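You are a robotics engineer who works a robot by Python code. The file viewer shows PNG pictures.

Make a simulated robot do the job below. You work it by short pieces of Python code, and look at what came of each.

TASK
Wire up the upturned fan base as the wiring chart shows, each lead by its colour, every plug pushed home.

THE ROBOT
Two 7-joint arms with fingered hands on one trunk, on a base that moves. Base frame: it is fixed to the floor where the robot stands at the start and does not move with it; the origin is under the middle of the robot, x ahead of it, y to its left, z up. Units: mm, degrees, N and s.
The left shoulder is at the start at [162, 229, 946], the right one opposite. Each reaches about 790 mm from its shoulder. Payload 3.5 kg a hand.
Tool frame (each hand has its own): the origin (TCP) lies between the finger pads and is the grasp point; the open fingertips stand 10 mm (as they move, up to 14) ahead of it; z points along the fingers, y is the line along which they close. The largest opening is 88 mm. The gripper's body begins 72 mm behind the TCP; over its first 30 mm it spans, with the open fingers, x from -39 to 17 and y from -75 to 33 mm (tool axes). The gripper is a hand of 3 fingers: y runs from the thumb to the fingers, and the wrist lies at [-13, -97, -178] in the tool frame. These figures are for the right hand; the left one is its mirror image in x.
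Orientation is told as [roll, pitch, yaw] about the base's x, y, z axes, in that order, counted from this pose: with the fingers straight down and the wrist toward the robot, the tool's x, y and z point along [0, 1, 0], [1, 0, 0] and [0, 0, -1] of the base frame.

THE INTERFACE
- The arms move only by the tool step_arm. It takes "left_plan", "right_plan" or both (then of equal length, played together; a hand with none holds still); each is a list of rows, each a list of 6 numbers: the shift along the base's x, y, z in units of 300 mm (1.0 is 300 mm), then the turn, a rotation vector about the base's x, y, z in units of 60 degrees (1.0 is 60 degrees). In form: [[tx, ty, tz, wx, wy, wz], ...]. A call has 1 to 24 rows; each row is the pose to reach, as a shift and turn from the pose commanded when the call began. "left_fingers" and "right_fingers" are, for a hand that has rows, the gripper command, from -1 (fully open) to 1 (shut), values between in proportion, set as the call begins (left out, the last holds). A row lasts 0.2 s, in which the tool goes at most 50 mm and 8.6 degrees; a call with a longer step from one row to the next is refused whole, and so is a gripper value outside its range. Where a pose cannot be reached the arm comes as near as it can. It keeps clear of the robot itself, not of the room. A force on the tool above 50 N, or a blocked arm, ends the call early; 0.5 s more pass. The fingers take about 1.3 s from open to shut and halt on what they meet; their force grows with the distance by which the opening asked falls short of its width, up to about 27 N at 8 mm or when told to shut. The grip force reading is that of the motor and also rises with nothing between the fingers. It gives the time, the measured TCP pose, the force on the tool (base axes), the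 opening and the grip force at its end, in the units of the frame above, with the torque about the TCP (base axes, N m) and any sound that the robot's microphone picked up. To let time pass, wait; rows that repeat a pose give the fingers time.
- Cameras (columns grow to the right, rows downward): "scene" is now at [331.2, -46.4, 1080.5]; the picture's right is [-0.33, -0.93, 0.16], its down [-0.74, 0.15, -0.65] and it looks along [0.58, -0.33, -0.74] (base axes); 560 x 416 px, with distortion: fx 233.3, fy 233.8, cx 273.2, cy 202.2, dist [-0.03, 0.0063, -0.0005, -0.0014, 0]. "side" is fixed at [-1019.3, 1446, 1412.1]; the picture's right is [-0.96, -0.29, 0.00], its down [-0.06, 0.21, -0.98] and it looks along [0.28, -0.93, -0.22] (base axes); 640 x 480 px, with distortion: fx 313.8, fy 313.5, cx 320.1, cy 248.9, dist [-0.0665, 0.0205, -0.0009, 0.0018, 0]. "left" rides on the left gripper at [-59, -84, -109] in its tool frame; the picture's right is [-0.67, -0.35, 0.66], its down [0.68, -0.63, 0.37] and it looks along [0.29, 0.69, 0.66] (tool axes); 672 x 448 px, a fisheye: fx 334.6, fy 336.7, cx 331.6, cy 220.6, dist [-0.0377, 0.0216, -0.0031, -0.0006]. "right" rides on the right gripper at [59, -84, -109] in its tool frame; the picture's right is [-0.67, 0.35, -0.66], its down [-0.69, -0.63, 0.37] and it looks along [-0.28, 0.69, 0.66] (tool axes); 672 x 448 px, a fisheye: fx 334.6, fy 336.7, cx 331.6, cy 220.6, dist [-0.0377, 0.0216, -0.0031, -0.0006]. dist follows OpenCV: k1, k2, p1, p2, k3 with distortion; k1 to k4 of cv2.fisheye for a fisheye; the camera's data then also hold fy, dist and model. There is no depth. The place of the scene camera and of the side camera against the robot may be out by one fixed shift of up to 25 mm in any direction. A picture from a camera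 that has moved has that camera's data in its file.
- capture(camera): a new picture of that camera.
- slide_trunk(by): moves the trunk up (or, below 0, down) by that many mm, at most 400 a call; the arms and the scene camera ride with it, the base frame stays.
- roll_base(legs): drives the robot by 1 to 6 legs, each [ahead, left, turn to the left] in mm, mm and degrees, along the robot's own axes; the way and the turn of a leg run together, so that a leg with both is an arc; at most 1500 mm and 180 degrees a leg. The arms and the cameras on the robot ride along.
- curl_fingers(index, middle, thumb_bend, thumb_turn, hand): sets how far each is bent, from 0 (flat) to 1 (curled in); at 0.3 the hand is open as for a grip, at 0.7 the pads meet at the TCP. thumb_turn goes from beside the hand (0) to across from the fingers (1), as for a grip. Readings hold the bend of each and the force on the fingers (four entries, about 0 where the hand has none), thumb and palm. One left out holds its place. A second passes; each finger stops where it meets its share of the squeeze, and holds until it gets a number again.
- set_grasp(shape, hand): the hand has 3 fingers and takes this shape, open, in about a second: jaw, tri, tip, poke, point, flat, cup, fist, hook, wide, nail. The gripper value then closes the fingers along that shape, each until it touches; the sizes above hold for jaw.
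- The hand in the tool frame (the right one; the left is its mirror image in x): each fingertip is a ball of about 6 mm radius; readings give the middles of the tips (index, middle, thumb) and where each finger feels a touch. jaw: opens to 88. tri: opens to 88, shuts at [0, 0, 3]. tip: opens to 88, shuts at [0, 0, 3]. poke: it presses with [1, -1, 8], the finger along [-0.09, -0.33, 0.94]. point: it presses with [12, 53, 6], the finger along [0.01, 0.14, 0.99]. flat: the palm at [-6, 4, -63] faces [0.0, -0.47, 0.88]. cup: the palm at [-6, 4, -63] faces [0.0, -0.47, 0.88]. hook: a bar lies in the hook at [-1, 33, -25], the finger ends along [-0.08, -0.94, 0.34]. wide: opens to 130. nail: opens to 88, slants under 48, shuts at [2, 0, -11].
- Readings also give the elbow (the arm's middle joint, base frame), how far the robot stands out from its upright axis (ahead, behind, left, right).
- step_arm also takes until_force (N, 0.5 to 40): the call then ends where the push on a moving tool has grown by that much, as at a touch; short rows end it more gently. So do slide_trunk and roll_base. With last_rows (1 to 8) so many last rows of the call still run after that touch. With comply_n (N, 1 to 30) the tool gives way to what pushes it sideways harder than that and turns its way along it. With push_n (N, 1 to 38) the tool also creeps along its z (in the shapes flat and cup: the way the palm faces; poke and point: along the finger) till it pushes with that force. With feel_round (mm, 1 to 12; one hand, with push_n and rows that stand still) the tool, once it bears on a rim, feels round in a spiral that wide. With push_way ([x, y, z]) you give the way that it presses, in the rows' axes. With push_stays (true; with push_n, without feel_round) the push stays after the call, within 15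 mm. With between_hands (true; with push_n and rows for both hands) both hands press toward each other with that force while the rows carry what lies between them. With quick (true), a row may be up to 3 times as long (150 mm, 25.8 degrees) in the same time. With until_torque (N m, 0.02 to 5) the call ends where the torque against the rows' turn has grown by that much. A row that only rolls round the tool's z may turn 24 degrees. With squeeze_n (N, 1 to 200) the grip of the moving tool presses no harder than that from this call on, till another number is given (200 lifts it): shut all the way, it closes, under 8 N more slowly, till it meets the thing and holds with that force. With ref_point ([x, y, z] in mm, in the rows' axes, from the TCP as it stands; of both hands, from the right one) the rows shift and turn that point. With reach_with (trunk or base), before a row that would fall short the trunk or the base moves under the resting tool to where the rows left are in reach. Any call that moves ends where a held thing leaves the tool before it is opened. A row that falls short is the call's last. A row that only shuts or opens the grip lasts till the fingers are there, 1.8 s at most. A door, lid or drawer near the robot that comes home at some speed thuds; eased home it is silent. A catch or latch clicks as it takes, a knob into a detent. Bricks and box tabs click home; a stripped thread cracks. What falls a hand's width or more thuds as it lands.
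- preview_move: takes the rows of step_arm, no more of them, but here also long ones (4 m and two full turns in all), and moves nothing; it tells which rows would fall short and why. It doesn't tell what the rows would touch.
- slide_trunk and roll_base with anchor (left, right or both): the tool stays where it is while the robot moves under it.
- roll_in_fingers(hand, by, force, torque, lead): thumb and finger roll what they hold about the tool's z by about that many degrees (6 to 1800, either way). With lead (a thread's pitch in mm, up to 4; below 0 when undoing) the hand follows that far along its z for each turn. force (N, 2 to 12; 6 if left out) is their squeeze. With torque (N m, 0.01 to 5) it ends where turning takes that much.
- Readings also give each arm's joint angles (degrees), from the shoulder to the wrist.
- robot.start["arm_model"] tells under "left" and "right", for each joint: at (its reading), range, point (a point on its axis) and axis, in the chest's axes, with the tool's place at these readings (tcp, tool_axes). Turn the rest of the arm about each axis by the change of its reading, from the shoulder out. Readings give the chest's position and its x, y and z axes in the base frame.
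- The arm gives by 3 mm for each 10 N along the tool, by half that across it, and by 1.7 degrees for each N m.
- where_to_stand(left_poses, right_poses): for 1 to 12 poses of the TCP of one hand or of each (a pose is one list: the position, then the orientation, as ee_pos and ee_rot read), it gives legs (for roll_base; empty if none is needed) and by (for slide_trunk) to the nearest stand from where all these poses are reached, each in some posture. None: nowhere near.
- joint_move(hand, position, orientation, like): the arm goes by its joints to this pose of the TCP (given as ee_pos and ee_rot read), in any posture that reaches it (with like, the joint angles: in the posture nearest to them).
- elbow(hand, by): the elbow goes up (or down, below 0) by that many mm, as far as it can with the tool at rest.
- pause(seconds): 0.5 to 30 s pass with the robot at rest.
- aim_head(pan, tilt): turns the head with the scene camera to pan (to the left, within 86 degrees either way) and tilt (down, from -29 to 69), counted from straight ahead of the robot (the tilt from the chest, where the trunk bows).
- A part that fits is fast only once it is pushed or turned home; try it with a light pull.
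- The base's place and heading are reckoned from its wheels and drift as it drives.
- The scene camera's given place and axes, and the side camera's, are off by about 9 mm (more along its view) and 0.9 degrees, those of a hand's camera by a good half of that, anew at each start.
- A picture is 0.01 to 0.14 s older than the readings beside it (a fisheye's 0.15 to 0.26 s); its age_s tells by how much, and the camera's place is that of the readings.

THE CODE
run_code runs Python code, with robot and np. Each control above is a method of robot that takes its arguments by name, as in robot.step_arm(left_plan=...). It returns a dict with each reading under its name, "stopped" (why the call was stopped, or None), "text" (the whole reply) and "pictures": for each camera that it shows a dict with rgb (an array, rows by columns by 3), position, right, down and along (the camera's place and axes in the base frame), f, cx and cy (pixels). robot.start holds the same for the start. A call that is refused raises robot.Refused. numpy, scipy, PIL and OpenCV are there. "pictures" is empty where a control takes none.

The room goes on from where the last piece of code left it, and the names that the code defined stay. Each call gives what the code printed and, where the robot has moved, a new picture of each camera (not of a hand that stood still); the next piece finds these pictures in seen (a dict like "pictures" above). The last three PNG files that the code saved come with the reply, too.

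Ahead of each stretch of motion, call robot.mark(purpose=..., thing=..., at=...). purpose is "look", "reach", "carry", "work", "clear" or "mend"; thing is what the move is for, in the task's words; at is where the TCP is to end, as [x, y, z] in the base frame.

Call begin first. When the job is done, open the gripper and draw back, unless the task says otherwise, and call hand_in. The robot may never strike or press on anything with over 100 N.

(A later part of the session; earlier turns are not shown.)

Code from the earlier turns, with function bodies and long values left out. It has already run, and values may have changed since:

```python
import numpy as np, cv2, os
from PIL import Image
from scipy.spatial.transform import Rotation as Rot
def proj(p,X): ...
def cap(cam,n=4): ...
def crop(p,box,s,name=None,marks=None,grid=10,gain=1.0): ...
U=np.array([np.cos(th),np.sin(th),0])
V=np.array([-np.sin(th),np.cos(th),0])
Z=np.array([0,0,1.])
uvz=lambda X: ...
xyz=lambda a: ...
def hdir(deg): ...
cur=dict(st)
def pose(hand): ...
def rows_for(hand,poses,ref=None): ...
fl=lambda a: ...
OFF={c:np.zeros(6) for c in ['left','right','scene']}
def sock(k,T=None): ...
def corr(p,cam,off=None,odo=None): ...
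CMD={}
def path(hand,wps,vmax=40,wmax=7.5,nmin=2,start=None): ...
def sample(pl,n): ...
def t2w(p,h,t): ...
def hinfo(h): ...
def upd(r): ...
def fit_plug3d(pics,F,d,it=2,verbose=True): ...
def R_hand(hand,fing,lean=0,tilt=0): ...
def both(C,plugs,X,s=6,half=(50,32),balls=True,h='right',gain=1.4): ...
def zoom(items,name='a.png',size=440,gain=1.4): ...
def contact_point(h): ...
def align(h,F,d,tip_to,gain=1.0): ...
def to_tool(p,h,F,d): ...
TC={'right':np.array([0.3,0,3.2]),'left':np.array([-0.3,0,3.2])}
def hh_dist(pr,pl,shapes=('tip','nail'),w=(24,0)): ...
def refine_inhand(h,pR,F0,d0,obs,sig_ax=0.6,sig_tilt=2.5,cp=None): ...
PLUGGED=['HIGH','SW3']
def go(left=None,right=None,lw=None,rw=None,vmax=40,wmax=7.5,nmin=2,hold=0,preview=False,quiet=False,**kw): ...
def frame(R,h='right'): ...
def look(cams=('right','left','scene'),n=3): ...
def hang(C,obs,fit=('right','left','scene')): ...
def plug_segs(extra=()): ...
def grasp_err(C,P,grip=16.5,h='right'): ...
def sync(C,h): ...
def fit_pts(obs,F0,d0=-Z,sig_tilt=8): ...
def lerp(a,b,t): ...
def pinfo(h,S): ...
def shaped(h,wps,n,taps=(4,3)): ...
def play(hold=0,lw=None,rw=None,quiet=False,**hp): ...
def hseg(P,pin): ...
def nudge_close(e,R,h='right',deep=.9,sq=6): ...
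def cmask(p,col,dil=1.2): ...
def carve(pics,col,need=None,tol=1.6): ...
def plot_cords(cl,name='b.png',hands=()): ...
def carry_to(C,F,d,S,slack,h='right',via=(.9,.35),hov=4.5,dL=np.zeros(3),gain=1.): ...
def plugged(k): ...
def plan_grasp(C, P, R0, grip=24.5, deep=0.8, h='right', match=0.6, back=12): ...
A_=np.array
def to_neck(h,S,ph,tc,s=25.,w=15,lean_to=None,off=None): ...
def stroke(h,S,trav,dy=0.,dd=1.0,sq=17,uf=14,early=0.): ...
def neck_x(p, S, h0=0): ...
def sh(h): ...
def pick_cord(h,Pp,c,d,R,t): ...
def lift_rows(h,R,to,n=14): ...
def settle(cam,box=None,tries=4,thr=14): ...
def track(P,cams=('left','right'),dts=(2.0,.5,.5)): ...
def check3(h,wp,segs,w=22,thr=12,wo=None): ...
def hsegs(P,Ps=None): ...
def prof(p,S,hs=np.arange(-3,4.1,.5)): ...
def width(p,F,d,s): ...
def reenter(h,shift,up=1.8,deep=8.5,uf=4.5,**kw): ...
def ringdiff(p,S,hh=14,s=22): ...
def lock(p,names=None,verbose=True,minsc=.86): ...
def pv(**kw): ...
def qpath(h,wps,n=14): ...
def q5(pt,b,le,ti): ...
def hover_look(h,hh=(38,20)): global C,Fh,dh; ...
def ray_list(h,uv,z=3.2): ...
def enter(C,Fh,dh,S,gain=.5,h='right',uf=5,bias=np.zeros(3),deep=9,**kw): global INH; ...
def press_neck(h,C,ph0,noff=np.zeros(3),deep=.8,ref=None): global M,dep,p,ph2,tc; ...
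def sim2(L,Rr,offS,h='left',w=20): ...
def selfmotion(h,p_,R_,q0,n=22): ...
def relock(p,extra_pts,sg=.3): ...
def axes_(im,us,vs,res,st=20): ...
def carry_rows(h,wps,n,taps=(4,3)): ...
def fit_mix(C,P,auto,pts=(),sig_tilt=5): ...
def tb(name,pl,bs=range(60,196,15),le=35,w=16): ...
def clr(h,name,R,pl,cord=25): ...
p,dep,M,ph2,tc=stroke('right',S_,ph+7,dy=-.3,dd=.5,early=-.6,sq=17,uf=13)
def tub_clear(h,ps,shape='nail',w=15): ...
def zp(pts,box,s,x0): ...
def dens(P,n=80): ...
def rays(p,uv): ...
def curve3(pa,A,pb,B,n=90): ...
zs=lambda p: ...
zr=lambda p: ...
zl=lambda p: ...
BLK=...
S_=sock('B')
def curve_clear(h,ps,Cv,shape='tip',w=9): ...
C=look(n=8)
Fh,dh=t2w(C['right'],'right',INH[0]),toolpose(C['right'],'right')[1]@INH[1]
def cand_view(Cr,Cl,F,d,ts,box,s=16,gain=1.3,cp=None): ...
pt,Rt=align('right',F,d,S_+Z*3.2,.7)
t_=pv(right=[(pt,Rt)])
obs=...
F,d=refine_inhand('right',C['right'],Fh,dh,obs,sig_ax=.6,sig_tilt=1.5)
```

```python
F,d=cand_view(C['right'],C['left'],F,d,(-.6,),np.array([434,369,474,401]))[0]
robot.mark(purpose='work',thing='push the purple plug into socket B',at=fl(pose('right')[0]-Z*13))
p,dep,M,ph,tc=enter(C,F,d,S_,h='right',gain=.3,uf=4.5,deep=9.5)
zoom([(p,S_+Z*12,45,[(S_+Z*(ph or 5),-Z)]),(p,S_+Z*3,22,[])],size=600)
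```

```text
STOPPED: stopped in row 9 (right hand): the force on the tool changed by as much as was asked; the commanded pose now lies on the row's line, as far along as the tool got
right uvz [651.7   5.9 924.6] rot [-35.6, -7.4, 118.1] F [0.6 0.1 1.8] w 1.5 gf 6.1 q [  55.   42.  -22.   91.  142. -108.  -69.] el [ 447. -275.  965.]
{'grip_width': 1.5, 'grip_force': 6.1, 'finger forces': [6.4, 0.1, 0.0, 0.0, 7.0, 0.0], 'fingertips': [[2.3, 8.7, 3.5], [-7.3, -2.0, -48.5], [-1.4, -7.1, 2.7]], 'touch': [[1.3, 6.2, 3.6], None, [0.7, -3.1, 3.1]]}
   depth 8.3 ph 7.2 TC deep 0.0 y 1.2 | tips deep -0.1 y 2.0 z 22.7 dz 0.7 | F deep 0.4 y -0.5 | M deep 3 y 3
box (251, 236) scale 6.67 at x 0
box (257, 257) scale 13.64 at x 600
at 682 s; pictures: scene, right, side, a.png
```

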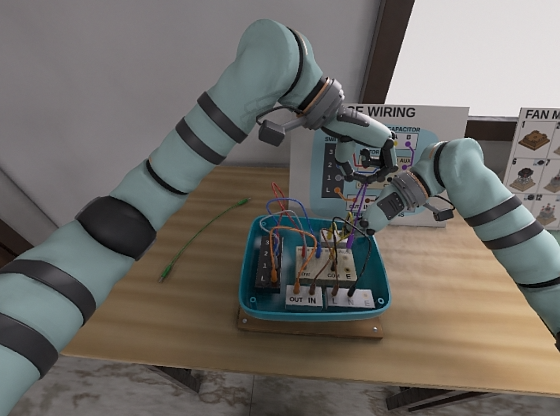

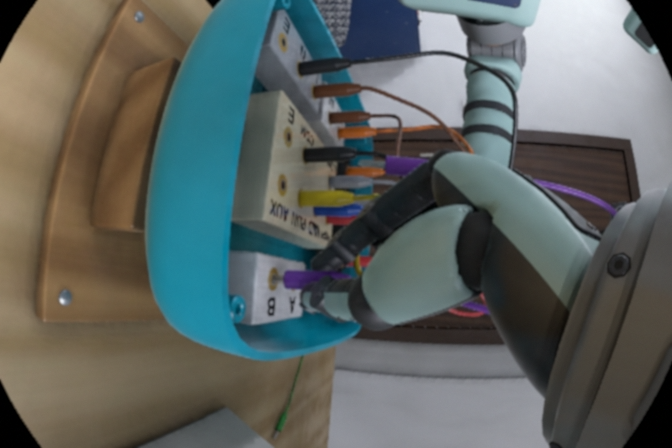

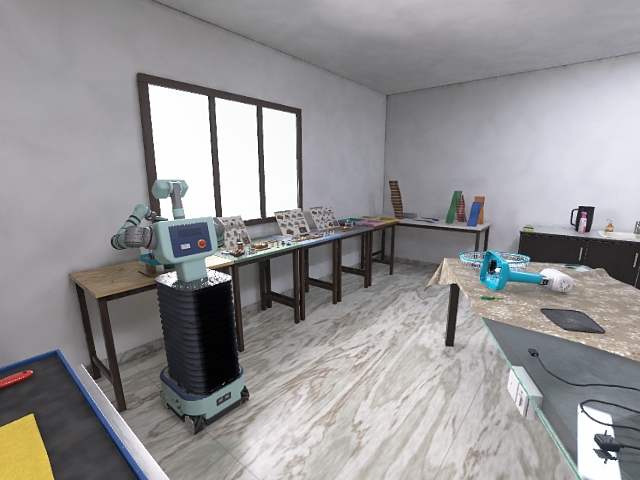

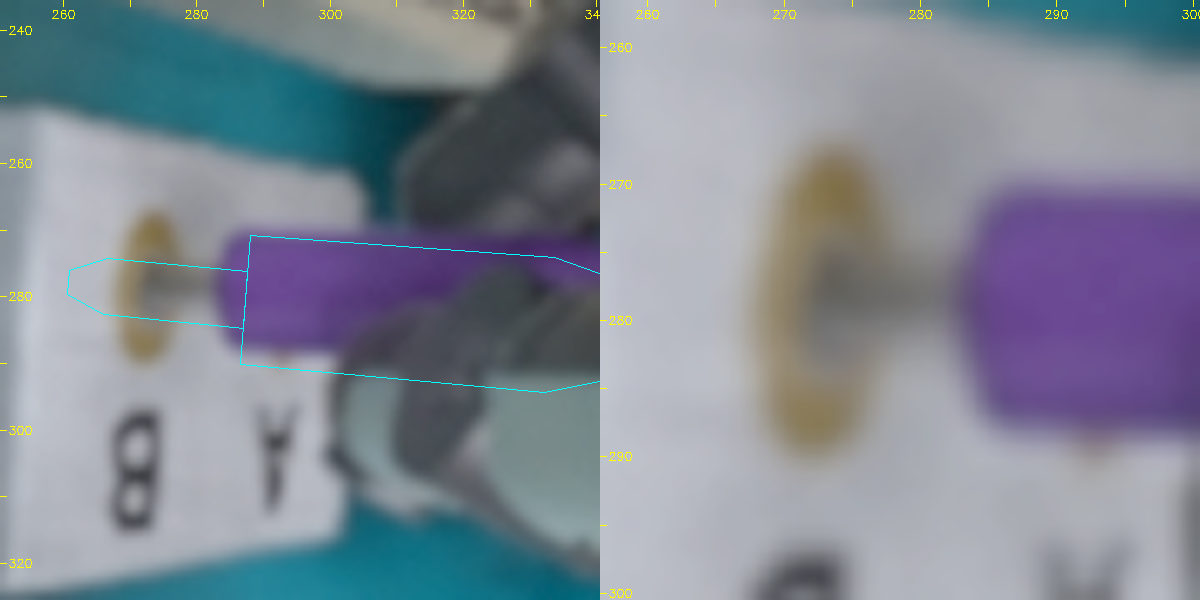

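```python
p,dep,M,ph,tc=stroke('right',S_,3.5,dy=-1.4,dd=.2,sq=12,uf=6)
zoom([(p,S_+Z*12,45,[(S_+Z*(ph or 5),-Z)]),(p,S_+Z*3,22,[])],size=600)
```

```text
[652.8   5.9 923.4] F [-0.7 -0.2  4.8] [12.7, 0.1, 0.0, 0.0, 12.2, 0.1] [[0.0, 6.2, 3.5], None, [-0.9, -2.5, 3.2]] 683.2
   depth 10.4 ph 6.1 TC deep 0.2 y 0.5 | tips deep 0.7 y 1.7 z 21.6 dz 1.2 | F deep -0.6 y 0.4 | M deep 4 y -30
box (256, 235) scale 6.67 at x 0
box (261, 256) scale 13.64 at x 600
at 683 s; pictures: scene, side, a.png
```

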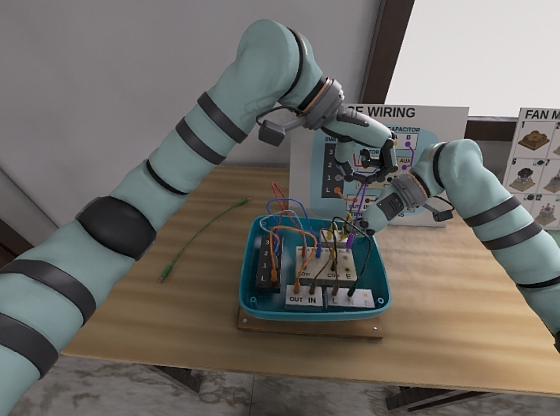

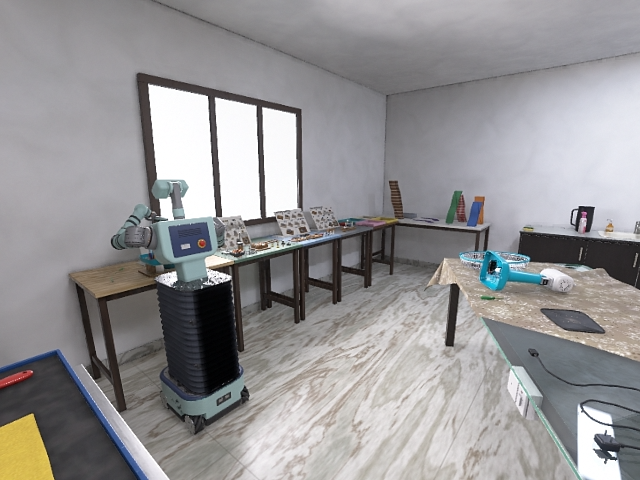

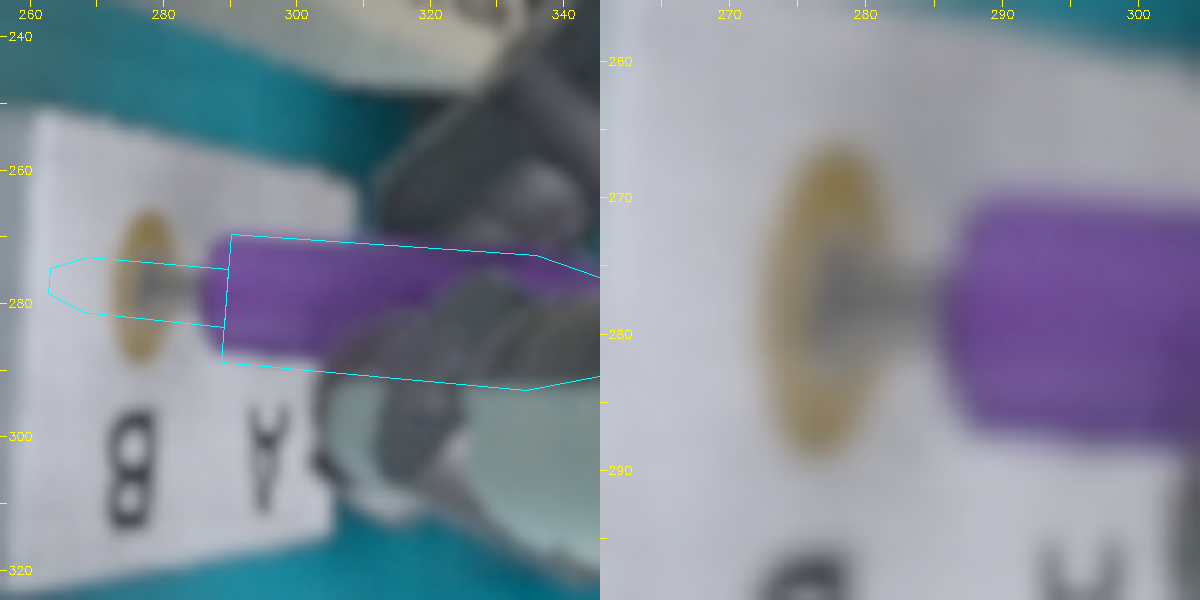

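```python
C=to_neck('right',S_,ph,tc,w=14,off=-frame(pose('right')[1])[0]*.2)
C['left']=corr(cap('left',6),'left',OFF['left']+A_([0.31,0.51,-0.49,-0.02,0.03,0.02]))
both(C,[(S_+Z*ph,-Z)],S_+Z*(ph+18),half=(48,28),gain=1.6)
```

```text
right uvz [653.3   6.5 932. ] rot [-35.6, -7.4, 118.1] F [ 0.7  0.9 -0.1] w 14.7 gf 0.1 q [  56.   42.  -22.   91.  142. -108.  -69.] el [ 453. -277.  970.]
lock right 3 rms 0.02 [ 1.88 -0.97  0.74  0.01  0.05  0.01]
lock left 1 rms 0.02 [ 0.3   0.45 -0.47 -0.02  0.02  0.02]
err lean 1.5 fingers -0.6 up 0.8 tips [-0.4 -0.3  2.6]
at 686 s; pictures: scene, right, side, a.png
```

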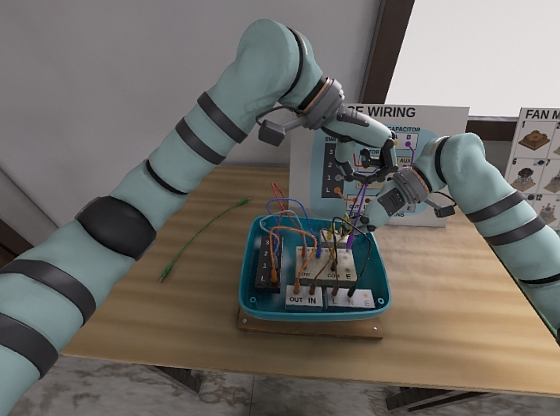

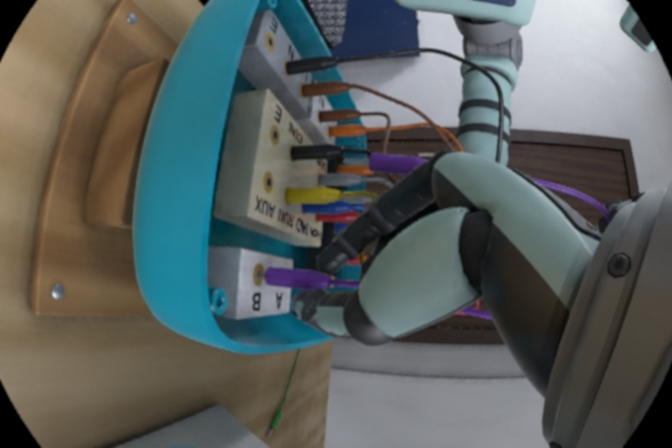

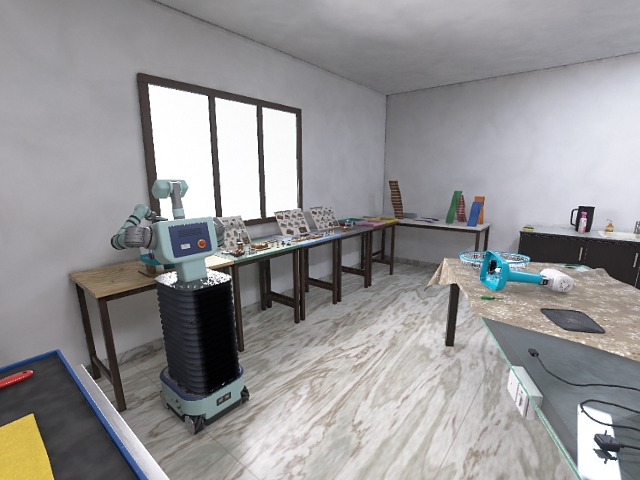

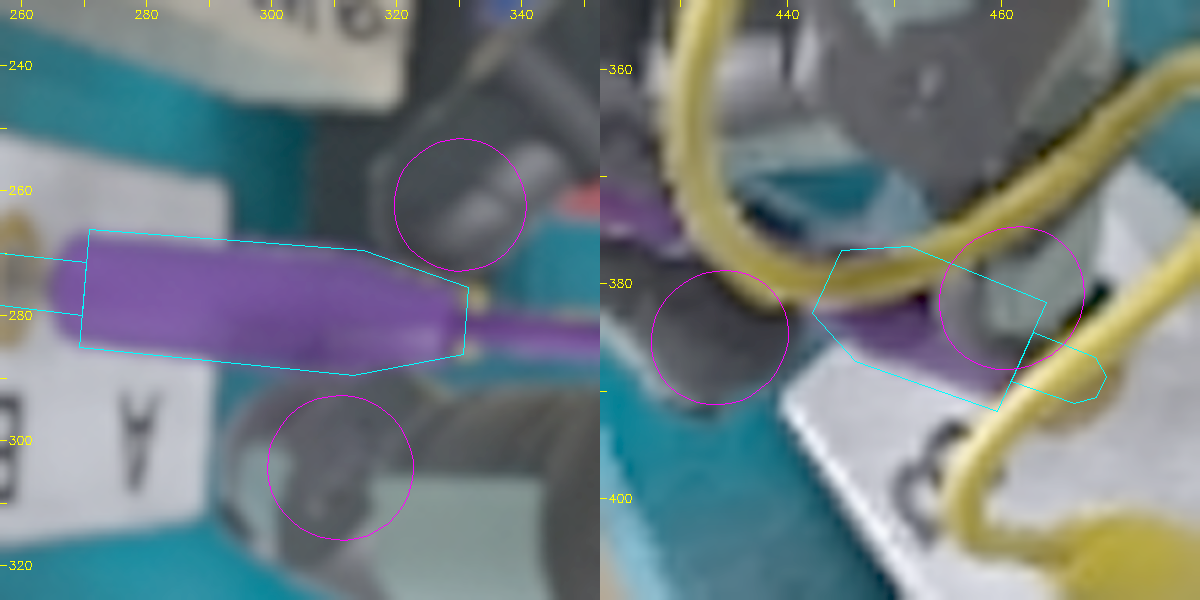

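```python
def press2(ph0,ref,deep=1.1,tgt=1.0,noff=np.zeros(3)):
    global p,dep,M,ph2,tc
    h='right'; e=grasp_err(C,(S_+Z*ph0+noff,-Z),25,h); Rn=pose(h)[1]; hl,y=frame(Rn,h)
    nudge_close(e,Rn,h,deep=deep)
    p,dep,M,ph2,tc=pinfo(h,S_); t=A_(cur[h+'_fingertips']); ff=cur[h+'_finger forces']
    td=-(t2w(p,h,t)[[0,2]].mean(0)-S_-noff)@hl
    assert ff[0]>2.5 and t[0,1]-t[2,1]>13.8,'grip'
    assert abs(td-tgt)<1.5,'off'
    p,dep,M,ph2,tc=stroke(h,S_,ph0+7,dy=0,dd=.5,early=float(np.clip((tgt-td)*.8,-.8,.9)),sq=17,uf=13)
    prof(p,S_,np.arange(-1.5,2.6,.5))
    if ref: prof(p,sock(ref),np.arange(-1.5,2.6,.5))
    zoom([(p,S_+Z*15,50,[(S_,-Z)]),(p,S_+Z*3,22,[])],size=600)
press2(ph,None,deep=1.2,tgt=.9)
```

```text
err lean 1.5 fingers -0.6 up 0.8 tips [-0.4 -0.3  2.6]
{'grip_width': 1.2, 'grip_force': 6.0, 'finger forces': [6.4, 0.0, 0.0, 0.0, 5.3, 0.1], 'fingertips': [[1.7, 6.0, 4.0], [-7.2, -2.8, -45.4], [-0.4, -9.1, 1.7]], 'touch': [[2.2, 3.4, 3.9], None, [1.4, -4.4, 3.1]]}
   depth -0.1 ph 5.4 TC deep 1.4 y 0.4 | tips deep 0.9 y -1.2 z 30.9 dz 1.1 | F deep -0.4 y -0.0 | M deep -17 y -23
stopped in row 5 (right hand): the force [653.7   7.1 927.3] F [-1.6  1.7  5.4] [18.3, 0.0, 0.0, 0.1, 14.9, 0.0] [[1.4, 4.1, 4.0], None, [-0.4, -3.4, 2.7]] 689.2
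   depth 6.4 ph 0.2 TC deep 0.8 y 0.6 | tips deep 1.2 y -0.1 z 24.8 dz 1.9 | F deep 0.3 y 2.3 | M deep -9 y 27
[(-1.5, (159, 157, 169)), (-1.0, (143, 137, 148)), (-0.5, (117, 106, 121)), (0.0, (90, 72, 101)), (0.5, (74, 49, 95)), (1.0, (71, 41, 104)), (1.5, (76, 43, 115)), (2.0, (78, 45, 119)), (2.5, (80, 46, 122))]
box (249, 229) scale 6.0 at x 0
box (253, 255) scale 13.64 at x 600
at 689 s; pictures: scene, right, side, a.png
```

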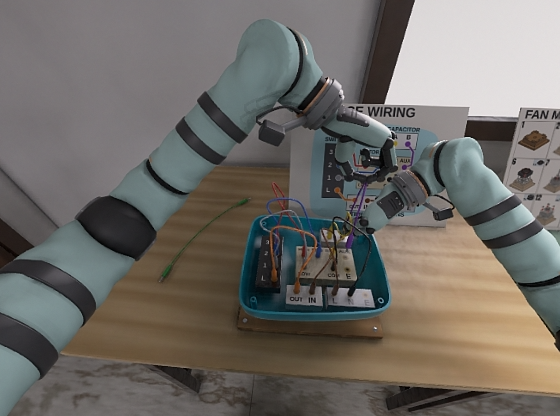

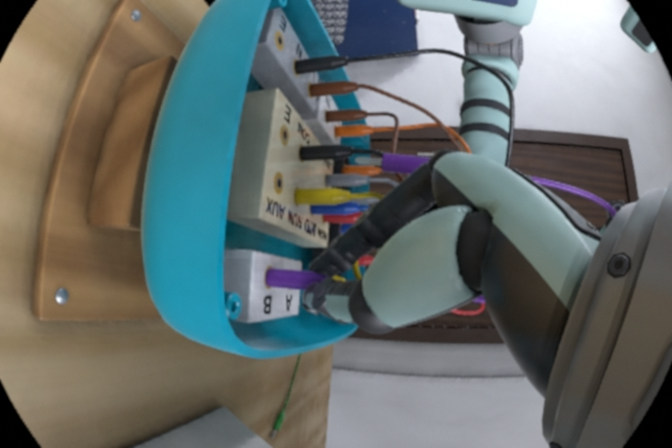

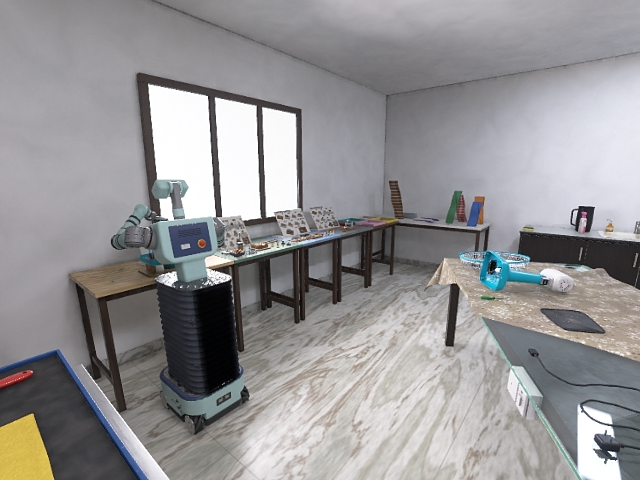

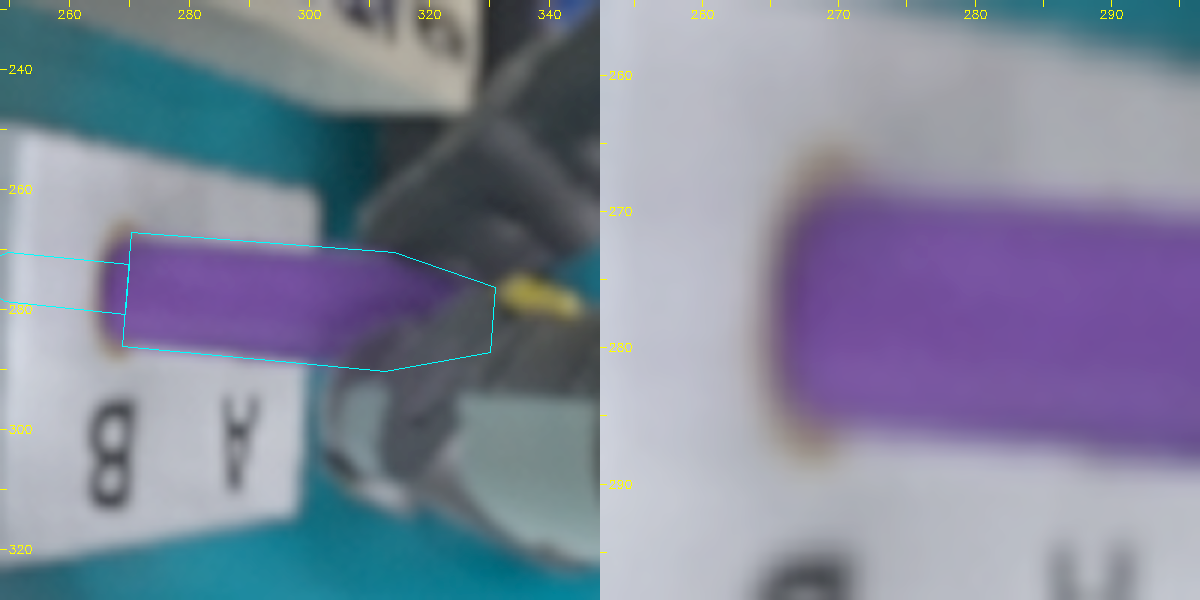

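```python
plugged('B'); S_=sock('AUX')
C=look(n=3)
PS=hang(C,{'left':(487,314),'scene':(352,241),'right':(403,161)},fit=('left','scene'))
pL,RL=CMD.get('left') or pose('left'); offS=RL.T@(PS[0]-pL); print(offS, uvz(PS[0]-pL))
for b in (125,135,145,155,165): print(b,clr('right','AUX',R_hand('right',b,34),PLUGGED))
Fw=xyz([598,2,940])
for bl in (-100,-85,-70,-55,-45):
    RL_=R_hand('left',bl,0,16); off=xyz([0,0,uvz(PS[0]-pL)[2]])+hdir(bl-97)*33; pL_=Fw-off
    print(bl,uvz(pL_).round(),[(b,hh_dist((Fw+Z*17-R_hand('right',b,34)@TC['right'],R_hand('right',b,34)),(pL_,RL_),('tip','nail'),(20,0))[0].item(),
        hh_dist((S_+Z*35-R_hand('right',b,34)@TC['right'],R_hand('right',b,34)),(S_+Z*18-off-Z*26+hdir(bl+150)*18,RL_),('tip','nail'),(9,0))[0].item()) for b in (135,145,155)])
zoom([(C['right'],PS[0],45,[PS]),(C['left'],PS[0],50,[PS]),(C['scene'],PS[0],24,[PS])],size=560,gain=1.4)
```

```text
lock right 3 rms 0.09 [ 1.04 -1.18  0.65  0.01  0.03  0.04]
lock left 1 rms 0.02 [ 0.33  1.14 -0.56 -0.04  0.03  0.03]
lock scene 3 rms 0.22 [ 0.9   0.6   0.22 -0.01  0.11  0.05]
F [594.3  15.2 951.1] d [-0.106  0.014 -0.994] tilt 6.1
[-32.19511557 -39.96195808 106.41621454] [ -30.12899342   14.53426861 -113.30883932]
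125 (-2.3, 'COMc', 'md0')
135 (0.4, 'COMc', 'md0')
145 (5.7, 'COMc', 'md0')
155 (10.7, 'COM', 'ix1')
165 (13.7, 'COM', 'ix1')
-100 [ 630.   -8. 1053.] [(135, 0.9, 18.1), (145, -5.3, 10.8), (155, -10.1, 3.8)]
-85 [6.310e+02 1.000e+00 1.053e+03] [(135, 11.6, 29.0), (145, 4.3, 21.8), (155, -2.3, 14.4)]
-70 [ 630.    9. 1053.] [(135, 22.8, 39.4), (145, 15.3, 32.6), (155, 7.9, 25.4)]
-55 [ 627.   17. 1053.] [(135, 33.8, 48.7), (145, 26.6, 42.6), (155, 19.1, 36.0)]
-45 [ 624.   22. 1053.] [(135, 40.7, 47.9), (145, 33.8, 48.7), (155, 26.6, 42.6)]
box (336, 116) scale 6.22 at x 0
box (448, 271) scale 5.6 at x 560
box (323, 222) scale 11.67 at x 1120
at 689 s; pictures: a.png
```

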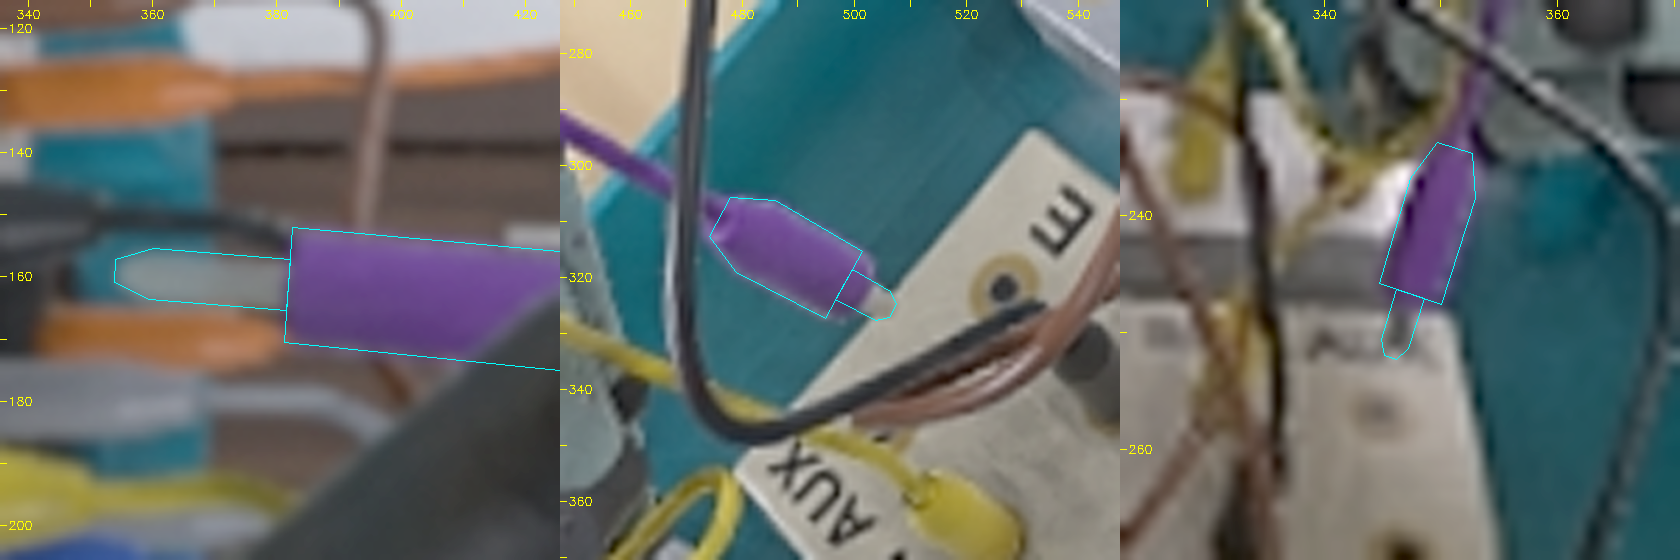

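```python
pR,RR=pose('right'); CMD['right']=(pR,RR); hl,y=frame(RR)
RW=R_hand('right',146,34); pW=xyz([578,-58,982])
wR=[(pR+Z*10+hl*1,RR),(pR+Z*20+xyz([-10,-22,0]),RR),(xyz([625,-48,962]),lerp((pR,RR),(pW,RW),.5)[1]),(pW,RW)]
RH=R_hand('left',-55,0,16); pH=xyz([627,13,1053])
rowsR=[(pR,RR)]*2+sample(path('right',wR),11)
rowsL=[(pL,RL)]*6+shaped('left',[(pH,RH)],8,taps=(3,2))
n=max(len(rowsR),len(rowsL)); rr=rowsR+[rowsR[-1]]*(n-len(rowsR)); ll=rowsL+[rowsL[-1]]*(n-len(rowsL))
sim2(ll,rr,offS,'right',w=17)
t_=robot.preview_move(left_plan=rows_for('left',ll,(pL,RL)),right_plan=rows_for('right',rr,(pR,RR)))['text'].split('\n')[0]; print(t_)
RI=R_hand('right',153,34); G=xyz([597,-2,957]); print(pv(right=wR+[(G+frame(RI)[0]*12,RI),(G,RI),(S_+Z*35,RI),(S_+Z*20,RI)]))
```

```text
[654.   7. 927.] [594.  15. 951.] hh 42.1 short (np.float64(13.6), 'ix0') [('B', 0.7, 'ix2')]
[654.   7. 927.] [594.  15. 951.] hh 42.1 short (np.float64(13.6), 'ix0') [('B', 0.7, 'ix2')]
[653.   7. 932.] [594.  15. 951.] hh 39.4 short (np.float64(13.4), 'ix0') [('B', 1.2, 'ix2')]
[650.  -2. 939.] [594.  15. 951.] hh 39.3 short (np.float64(11.3), 'ix0') [('B', 5.4, 'ix2')]
[645. -11. 945.] [594.  15. 951.] hh 42.1 short (np.float64(10.9), 'ix0') []
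[639. -22. 950.] [594.  15. 951.] hh 45.5 short (np.float64(15.7), 'ix0') []
[633. -32. 955.] [594.  15. 951.] hh 49.3 short (np.float64(22.6), 'md0') []
[625. -41. 960.] [594.  15. 951.] hh 51.7 short (np.float64(28.3), 'md0') []
[616. -47. 965.] [593.  13. 949.] hh 55.2 short (np.float64(33.6), 'md0') []
[606. -52. 970.] [593.  12. 948.] hh 59.2 short (np.float64(38.3), 'md0') []
[594. -55. 975.] [592.  10. 946.] hh 63.0 short (np.float64(43.6), 'md0') []
[582. -57. 980.] [592.   8. 945.] hh 69.5 short (np.float64(49.3), 'ix2') []
[578. -58. 982.] [593.   6. 943.] hh 74.7 short (np.float64(49.9), 'ix2') []
[578. -58. 982.] [594.   4. 941.] hh 78.3 short (np.float64(48.7), 'ix2') []
[578. -58. 982.] [595.   3. 940.] hh 81.0 short (np.float64(48.0), 'ix2') []
[578. -58. 982.] [595.   2. 940.] hh 82.2 short (np.float64(47.7), 'ix2') []
[578. -58. 982.] [595.   2. 940.] hh 82.4 short (np.float64(47.7), 'ix2') []
every row is in reach
every row is in reach
at 689 s; pictures: scene, side
```

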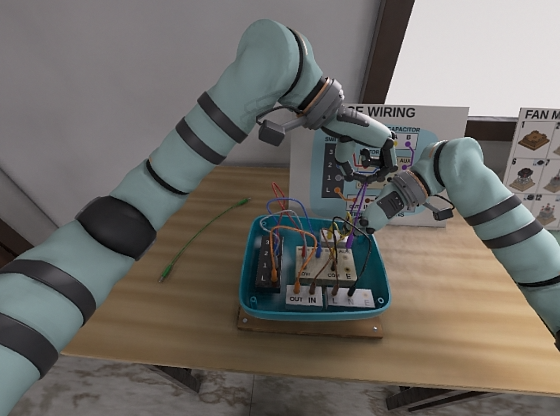

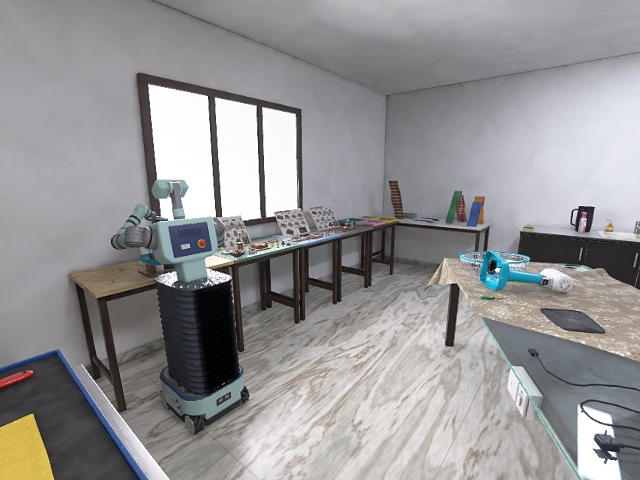

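```python
robot.mark(purpose='clear',thing='purple plug in socket B',at=fl(pW))
r=play(left=ll,right=rr,rw=17,squeeze_n=6)
if not r['stopped']: r=upd(robot.pause(seconds=2.5))
C=look(n=3); hinfo('left')
```

```text
left 17 max step 3 mm 6.8 deg
right 17 max step 13 mm 1.5 deg
left uvz [ 627.4   16.1 1052.1] rot [-0.1, -16.0, -78.5] F [ 1.3 -0.1 -0.2] w 0.1 gf 6.0 q [ 81.  26. -38. 108.  83. -92.  56.] el [ 521.  380. 1045.]
right uvz [578.1 -59.1 978.5] rot [-33.9, 0.2, 123.1] F [-0.3  0.1 -0.5] w 19.6 gf 0.1 q [  50.   59.  -17.  110.  154. -111.  -64.] el [ 408. -349. 1006.]
lock right 3 rms 0.06 [-0.43 -1.27  1.6   0.06 -0.01  0.01]
lock left 2 rms 0.11 [-0.02 -0.05 -1.93 -0.02  0.02 -0.  ]
lock scene 3 rms 0.26 [1.35 0.78 1.46 0.   0.17 0.11]
{'grip_width': 0.1, 'grip_force': 6.1, 'finger forces': [0.1, 0.0, 0.0, 0.1, 0.1, 0.1], 'fingertips': [[-2.7, 2.6, -9.8], [6.9, -2.1, -50.1], [-2.3, -7.2, -11.3]], 'touch': None}
at 697 s; pictures: scene, right, left, side
```

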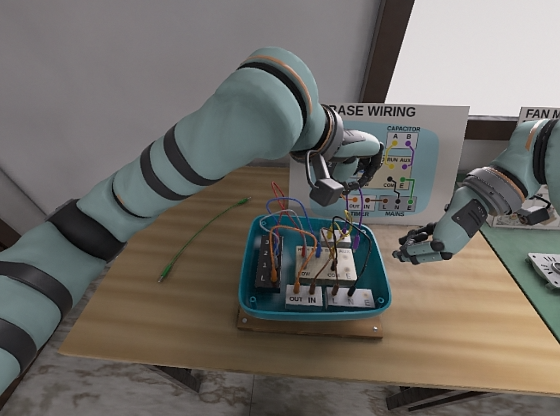

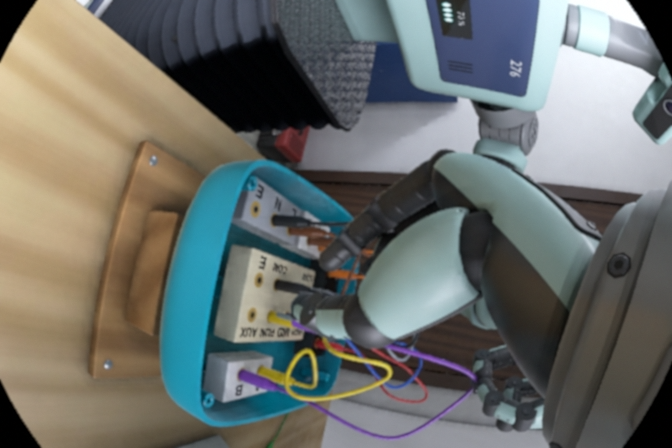

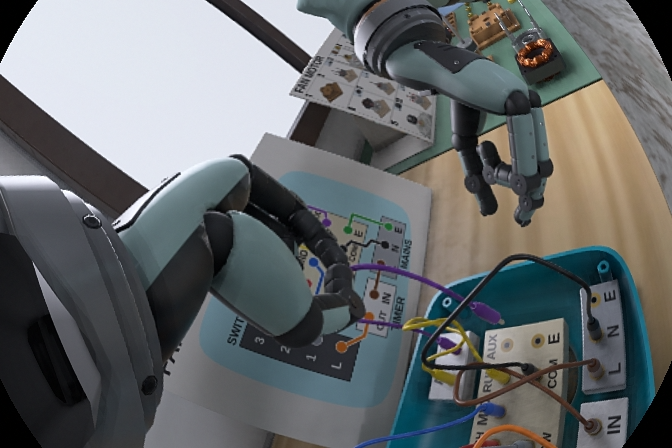

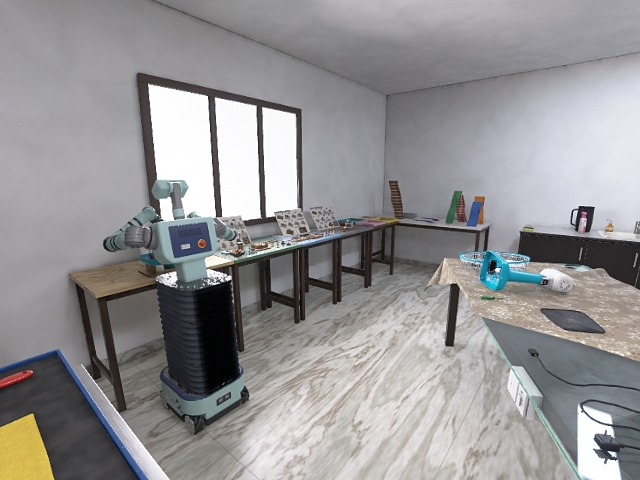

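```python
C=look(n=6); print(C['left']['det'],C['scene']['det'])
P=hang(C,{'left':(486,313),'scene':(356,243)},fit=('left','scene'))
X=P[0]-P[1]*10
zoom([(C['right'],X,45,[P]),(C['left'],X+xyz([-5,8,-20]),55,[P]),(C['scene'],X,22,[P])],size=600,gain=1.6)
```

```text
lock right 3 rms 0.06 [-0.44 -1.27  1.6   0.06 -0.01  0.02]
lock left 2 rms 0.11 [ 0.   -0.04 -1.9  -0.02  0.02 -0.  ]
lock scene 2 rms 0.13 [ 1.64  0.8   1.61 -0.01  0.18  0.1 ]
{'AUX': array([506.68284955, 344.80494685]), 'ME': array([537.39373498, 340.6028854 ])} {'AUX': array([344.34961192, 256.59762346]), 'ME': array([346.32506579, 269.34824045])}
F [602.8  -1.4 937.6] d [-0.08  -0.054 -0.995] tilt 5.5
box (258, 279) scale 6.67 at x 0
box (449, 277) scale 5.45 at x 600
box (333, 221) scale 13.64 at x 1200
at 697 s; pictures: a.png
```

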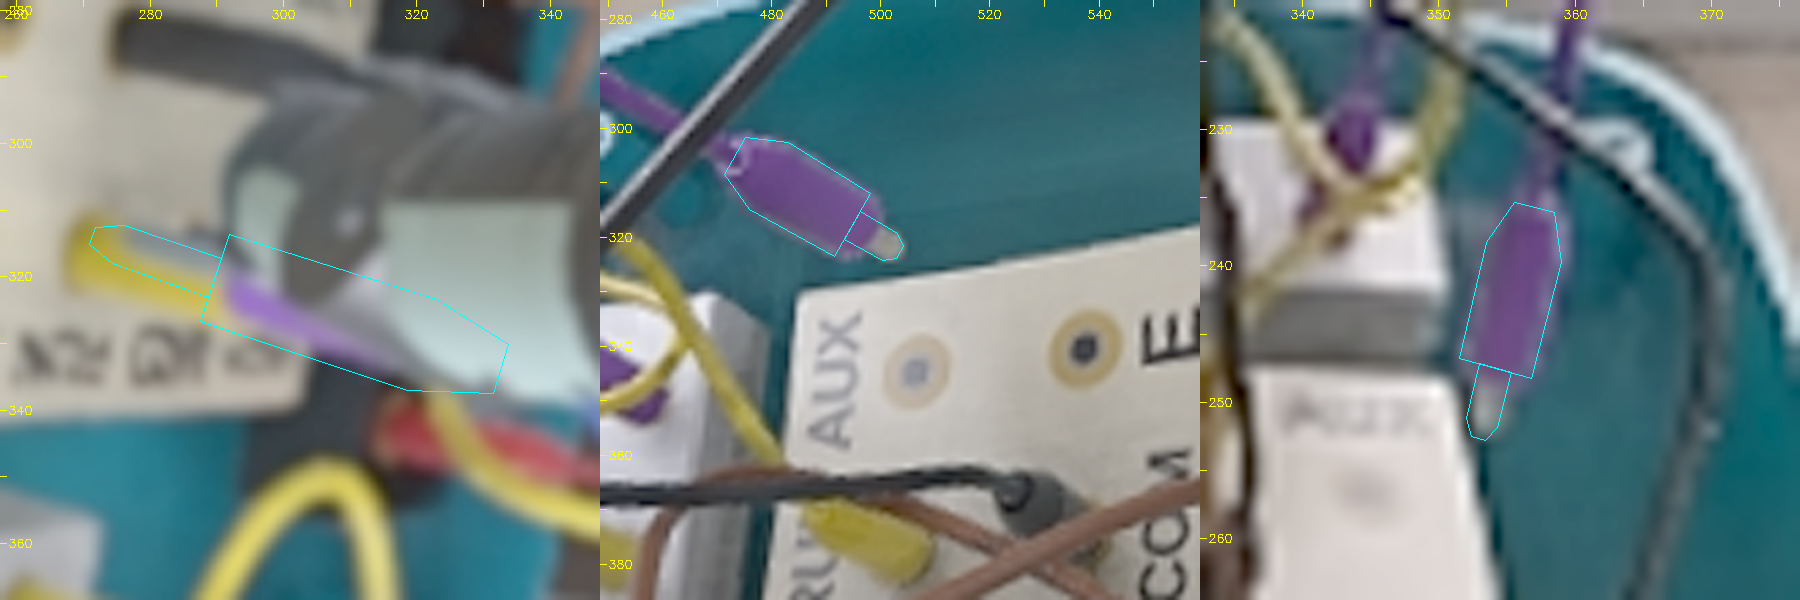

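```python
obs=[(C['left'],s,proj(C['left'],P[0]-P[1]*s),.4) for s in (-13.6,2,26)]+[(C['scene'],s,proj(C['scene'],P[0]-P[1]*s),.7) for s in (-13.6,26)]
obs+=[(C['right'],-13.6,(273.3,313.8),.8),(C['right'],-6,(283,316.6),.6,True),(C['right'],0,(292.5,319.6),1.),(C['right'],12,(311,325.3),.9,True)]
P=fit_pts(obs,*P,sig_tilt=6)
X=P[0]-P[1]*10
zoom([(C['right'],X,40,[P]),(C['left'],X,30,[P]),(C['scene'],X,16,[P])],size=560,gain=1.6)
G,RG,wp=plan_grasp(C,P,R_hand('right',152,33),grip=17,deep=.7,h='right')
check3('right',wp,plug_segs(),w=20,thr=14); print(curve_clear('right',wp[-1],BLK,w=20))
print([uvz(w[0]).round(1) for w in wp]); print(pv(right=wp))
```

```text
chi2 1.6 F [ 6.022e+02 -9.000e-01  9.388e+02] d [-0.075 -0.058 -0.995]
box (265, 284) scale 7.0 at x 0
box (458, 283) scale 9.33 at x 560
box (339, 227) scale 17.5 at x 1120
in-hand lean 37.9 ytilt 0.9
hands 16.1 ('wrist', 'ix0')
(0.6, 'md0')
[array([597.5, -11.2, 960.1]), array([ 6.032e+02, -6.000e-01,  9.586e+02])]
every row is in reach
at 697 s; pictures: scene, side, a.png
```

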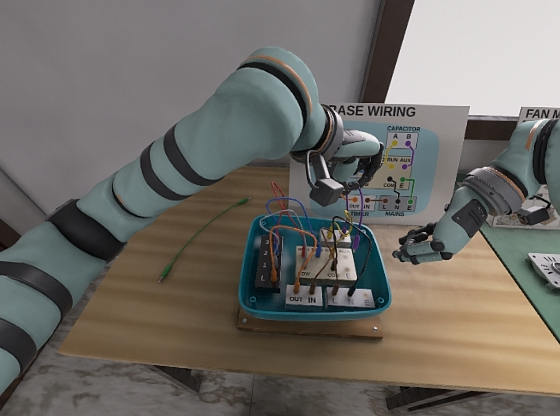

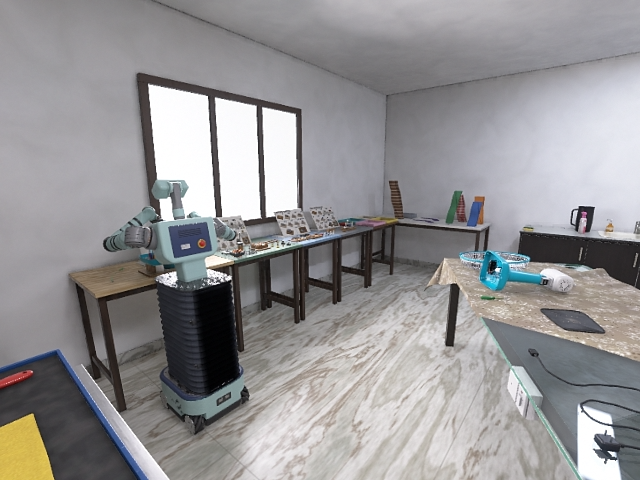

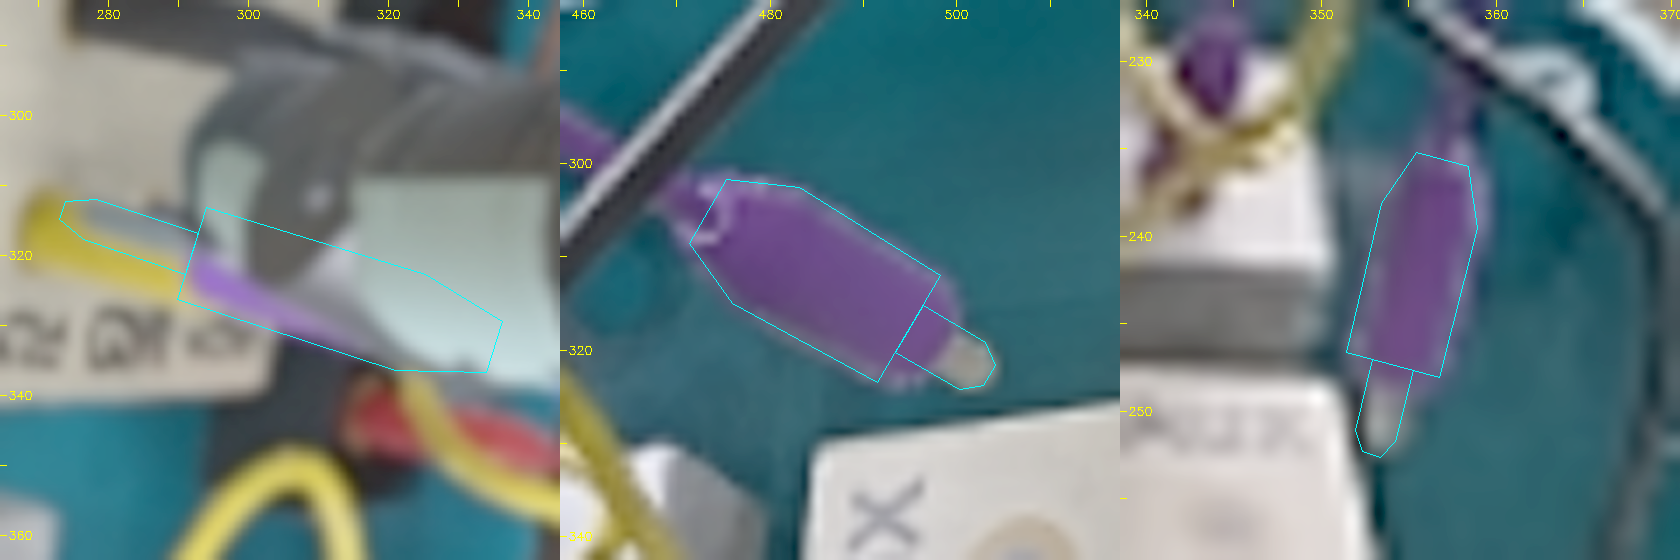

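```python
robot.mark(purpose='reach',thing='second plug of the purple lead',at=fl(wp[-1][0]))
r=go(right=wp,vmax=16,hold=3,rw=21)
C=look(n=4)
e=grasp_err(C,P,17,'right')
both(C,[P],G)
```

```text
right uvz [604.9  -1.9 959.5] rot [-33.0, -1.2, 129.1] F [-0.1  0.3 -0.3] w 22.4 gf 0.0 q [  59.   49.  -26.  101.  151. -114.  -66.] el [ 453. -299.  999.]
lock right 3 rms 0.04 [ 0.22 -0.66  0.2   0.01  0.01  0.02]
lock left 2 rms 0.22 [-0.55 -0.35 -2.64 -0.01  0.    0.01]
lock scene 3 rms 0.17 [1.   0.88 1.52 0.02 0.18 0.16]
err lean 0.1 fingers 0.2 up -2.0 tips [-0.4 -0.1  2.4]
at 699 s; pictures: scene, right, side, a.png
```

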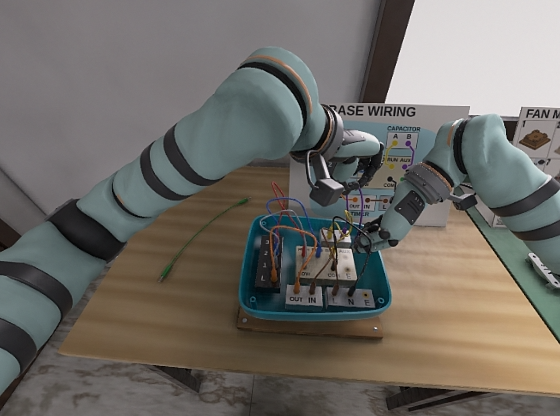

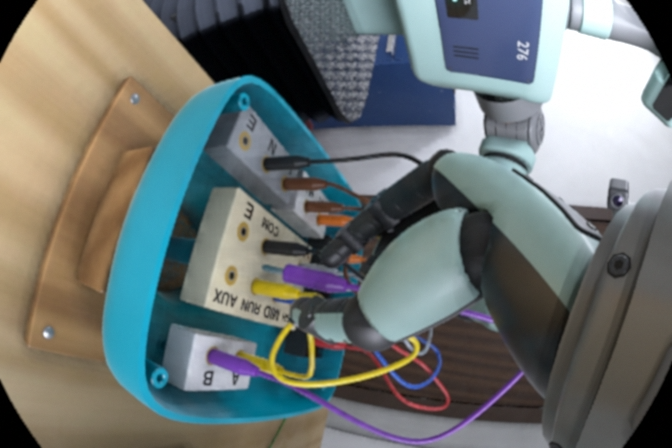

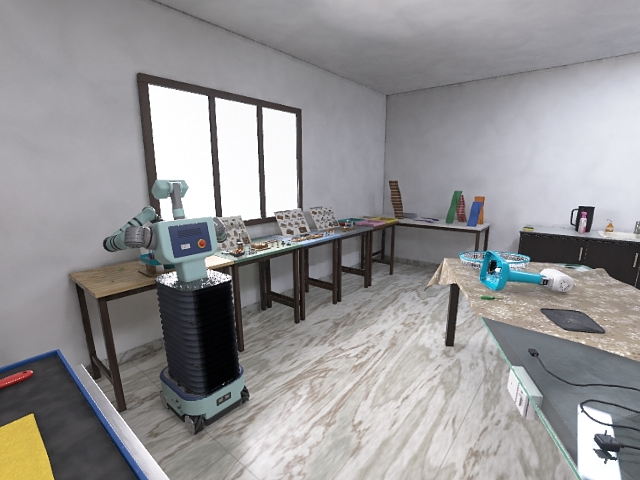

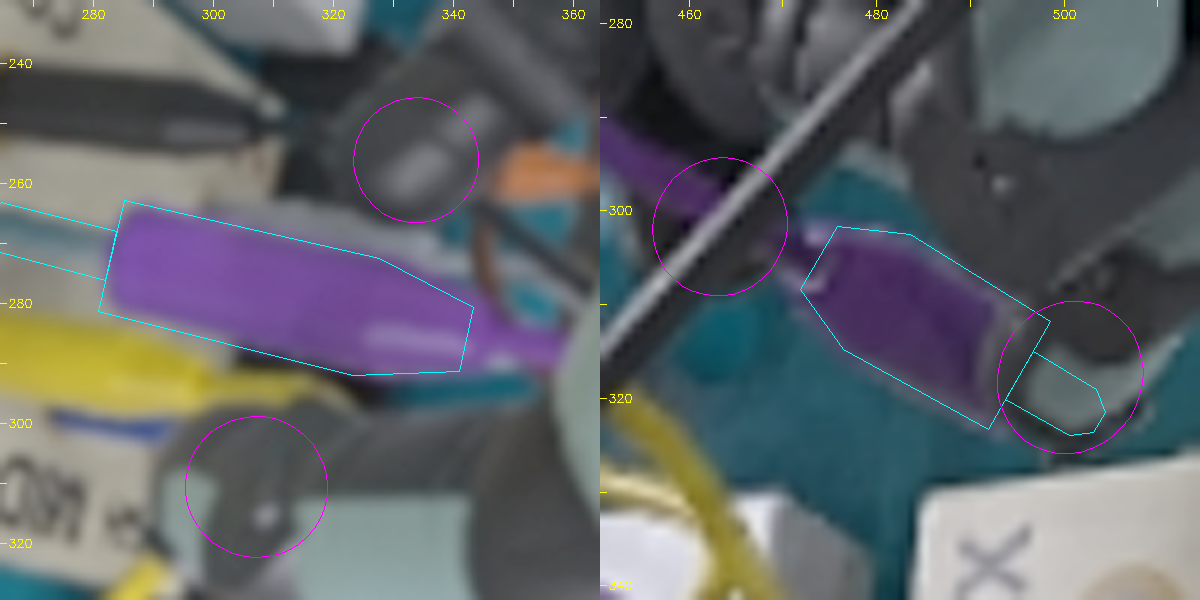

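```python
P1=fit_plug3d([C['right'],C['left']],*P)
print(uvz(P1[0]-P[0]).round(1))
e=grasp_err(C,P1,17,'right')
X=P[0]-P[1]*10
zoom([(C['right'],X,48,[P1]),(C['left'],X,28,[P1]),(C['scene'],X,16,[P1])],size=560,gain=1.6)
```

```text
F [602.4  -1.6 941. ] d [-0.047 -0.124 -0.991] tilt 7.6
[ 0.2 -0.7  2.2]
err lean -0.1 fingers 0.6 up 0.1 tips [-0.4 -0.1  2.4]
box (253, 228) scale 5.83 at x 0
box (460, 285) scale 10.0 at x 560
box (339, 227) scale 17.5 at x 1120
at 699 s; pictures: a.png
```

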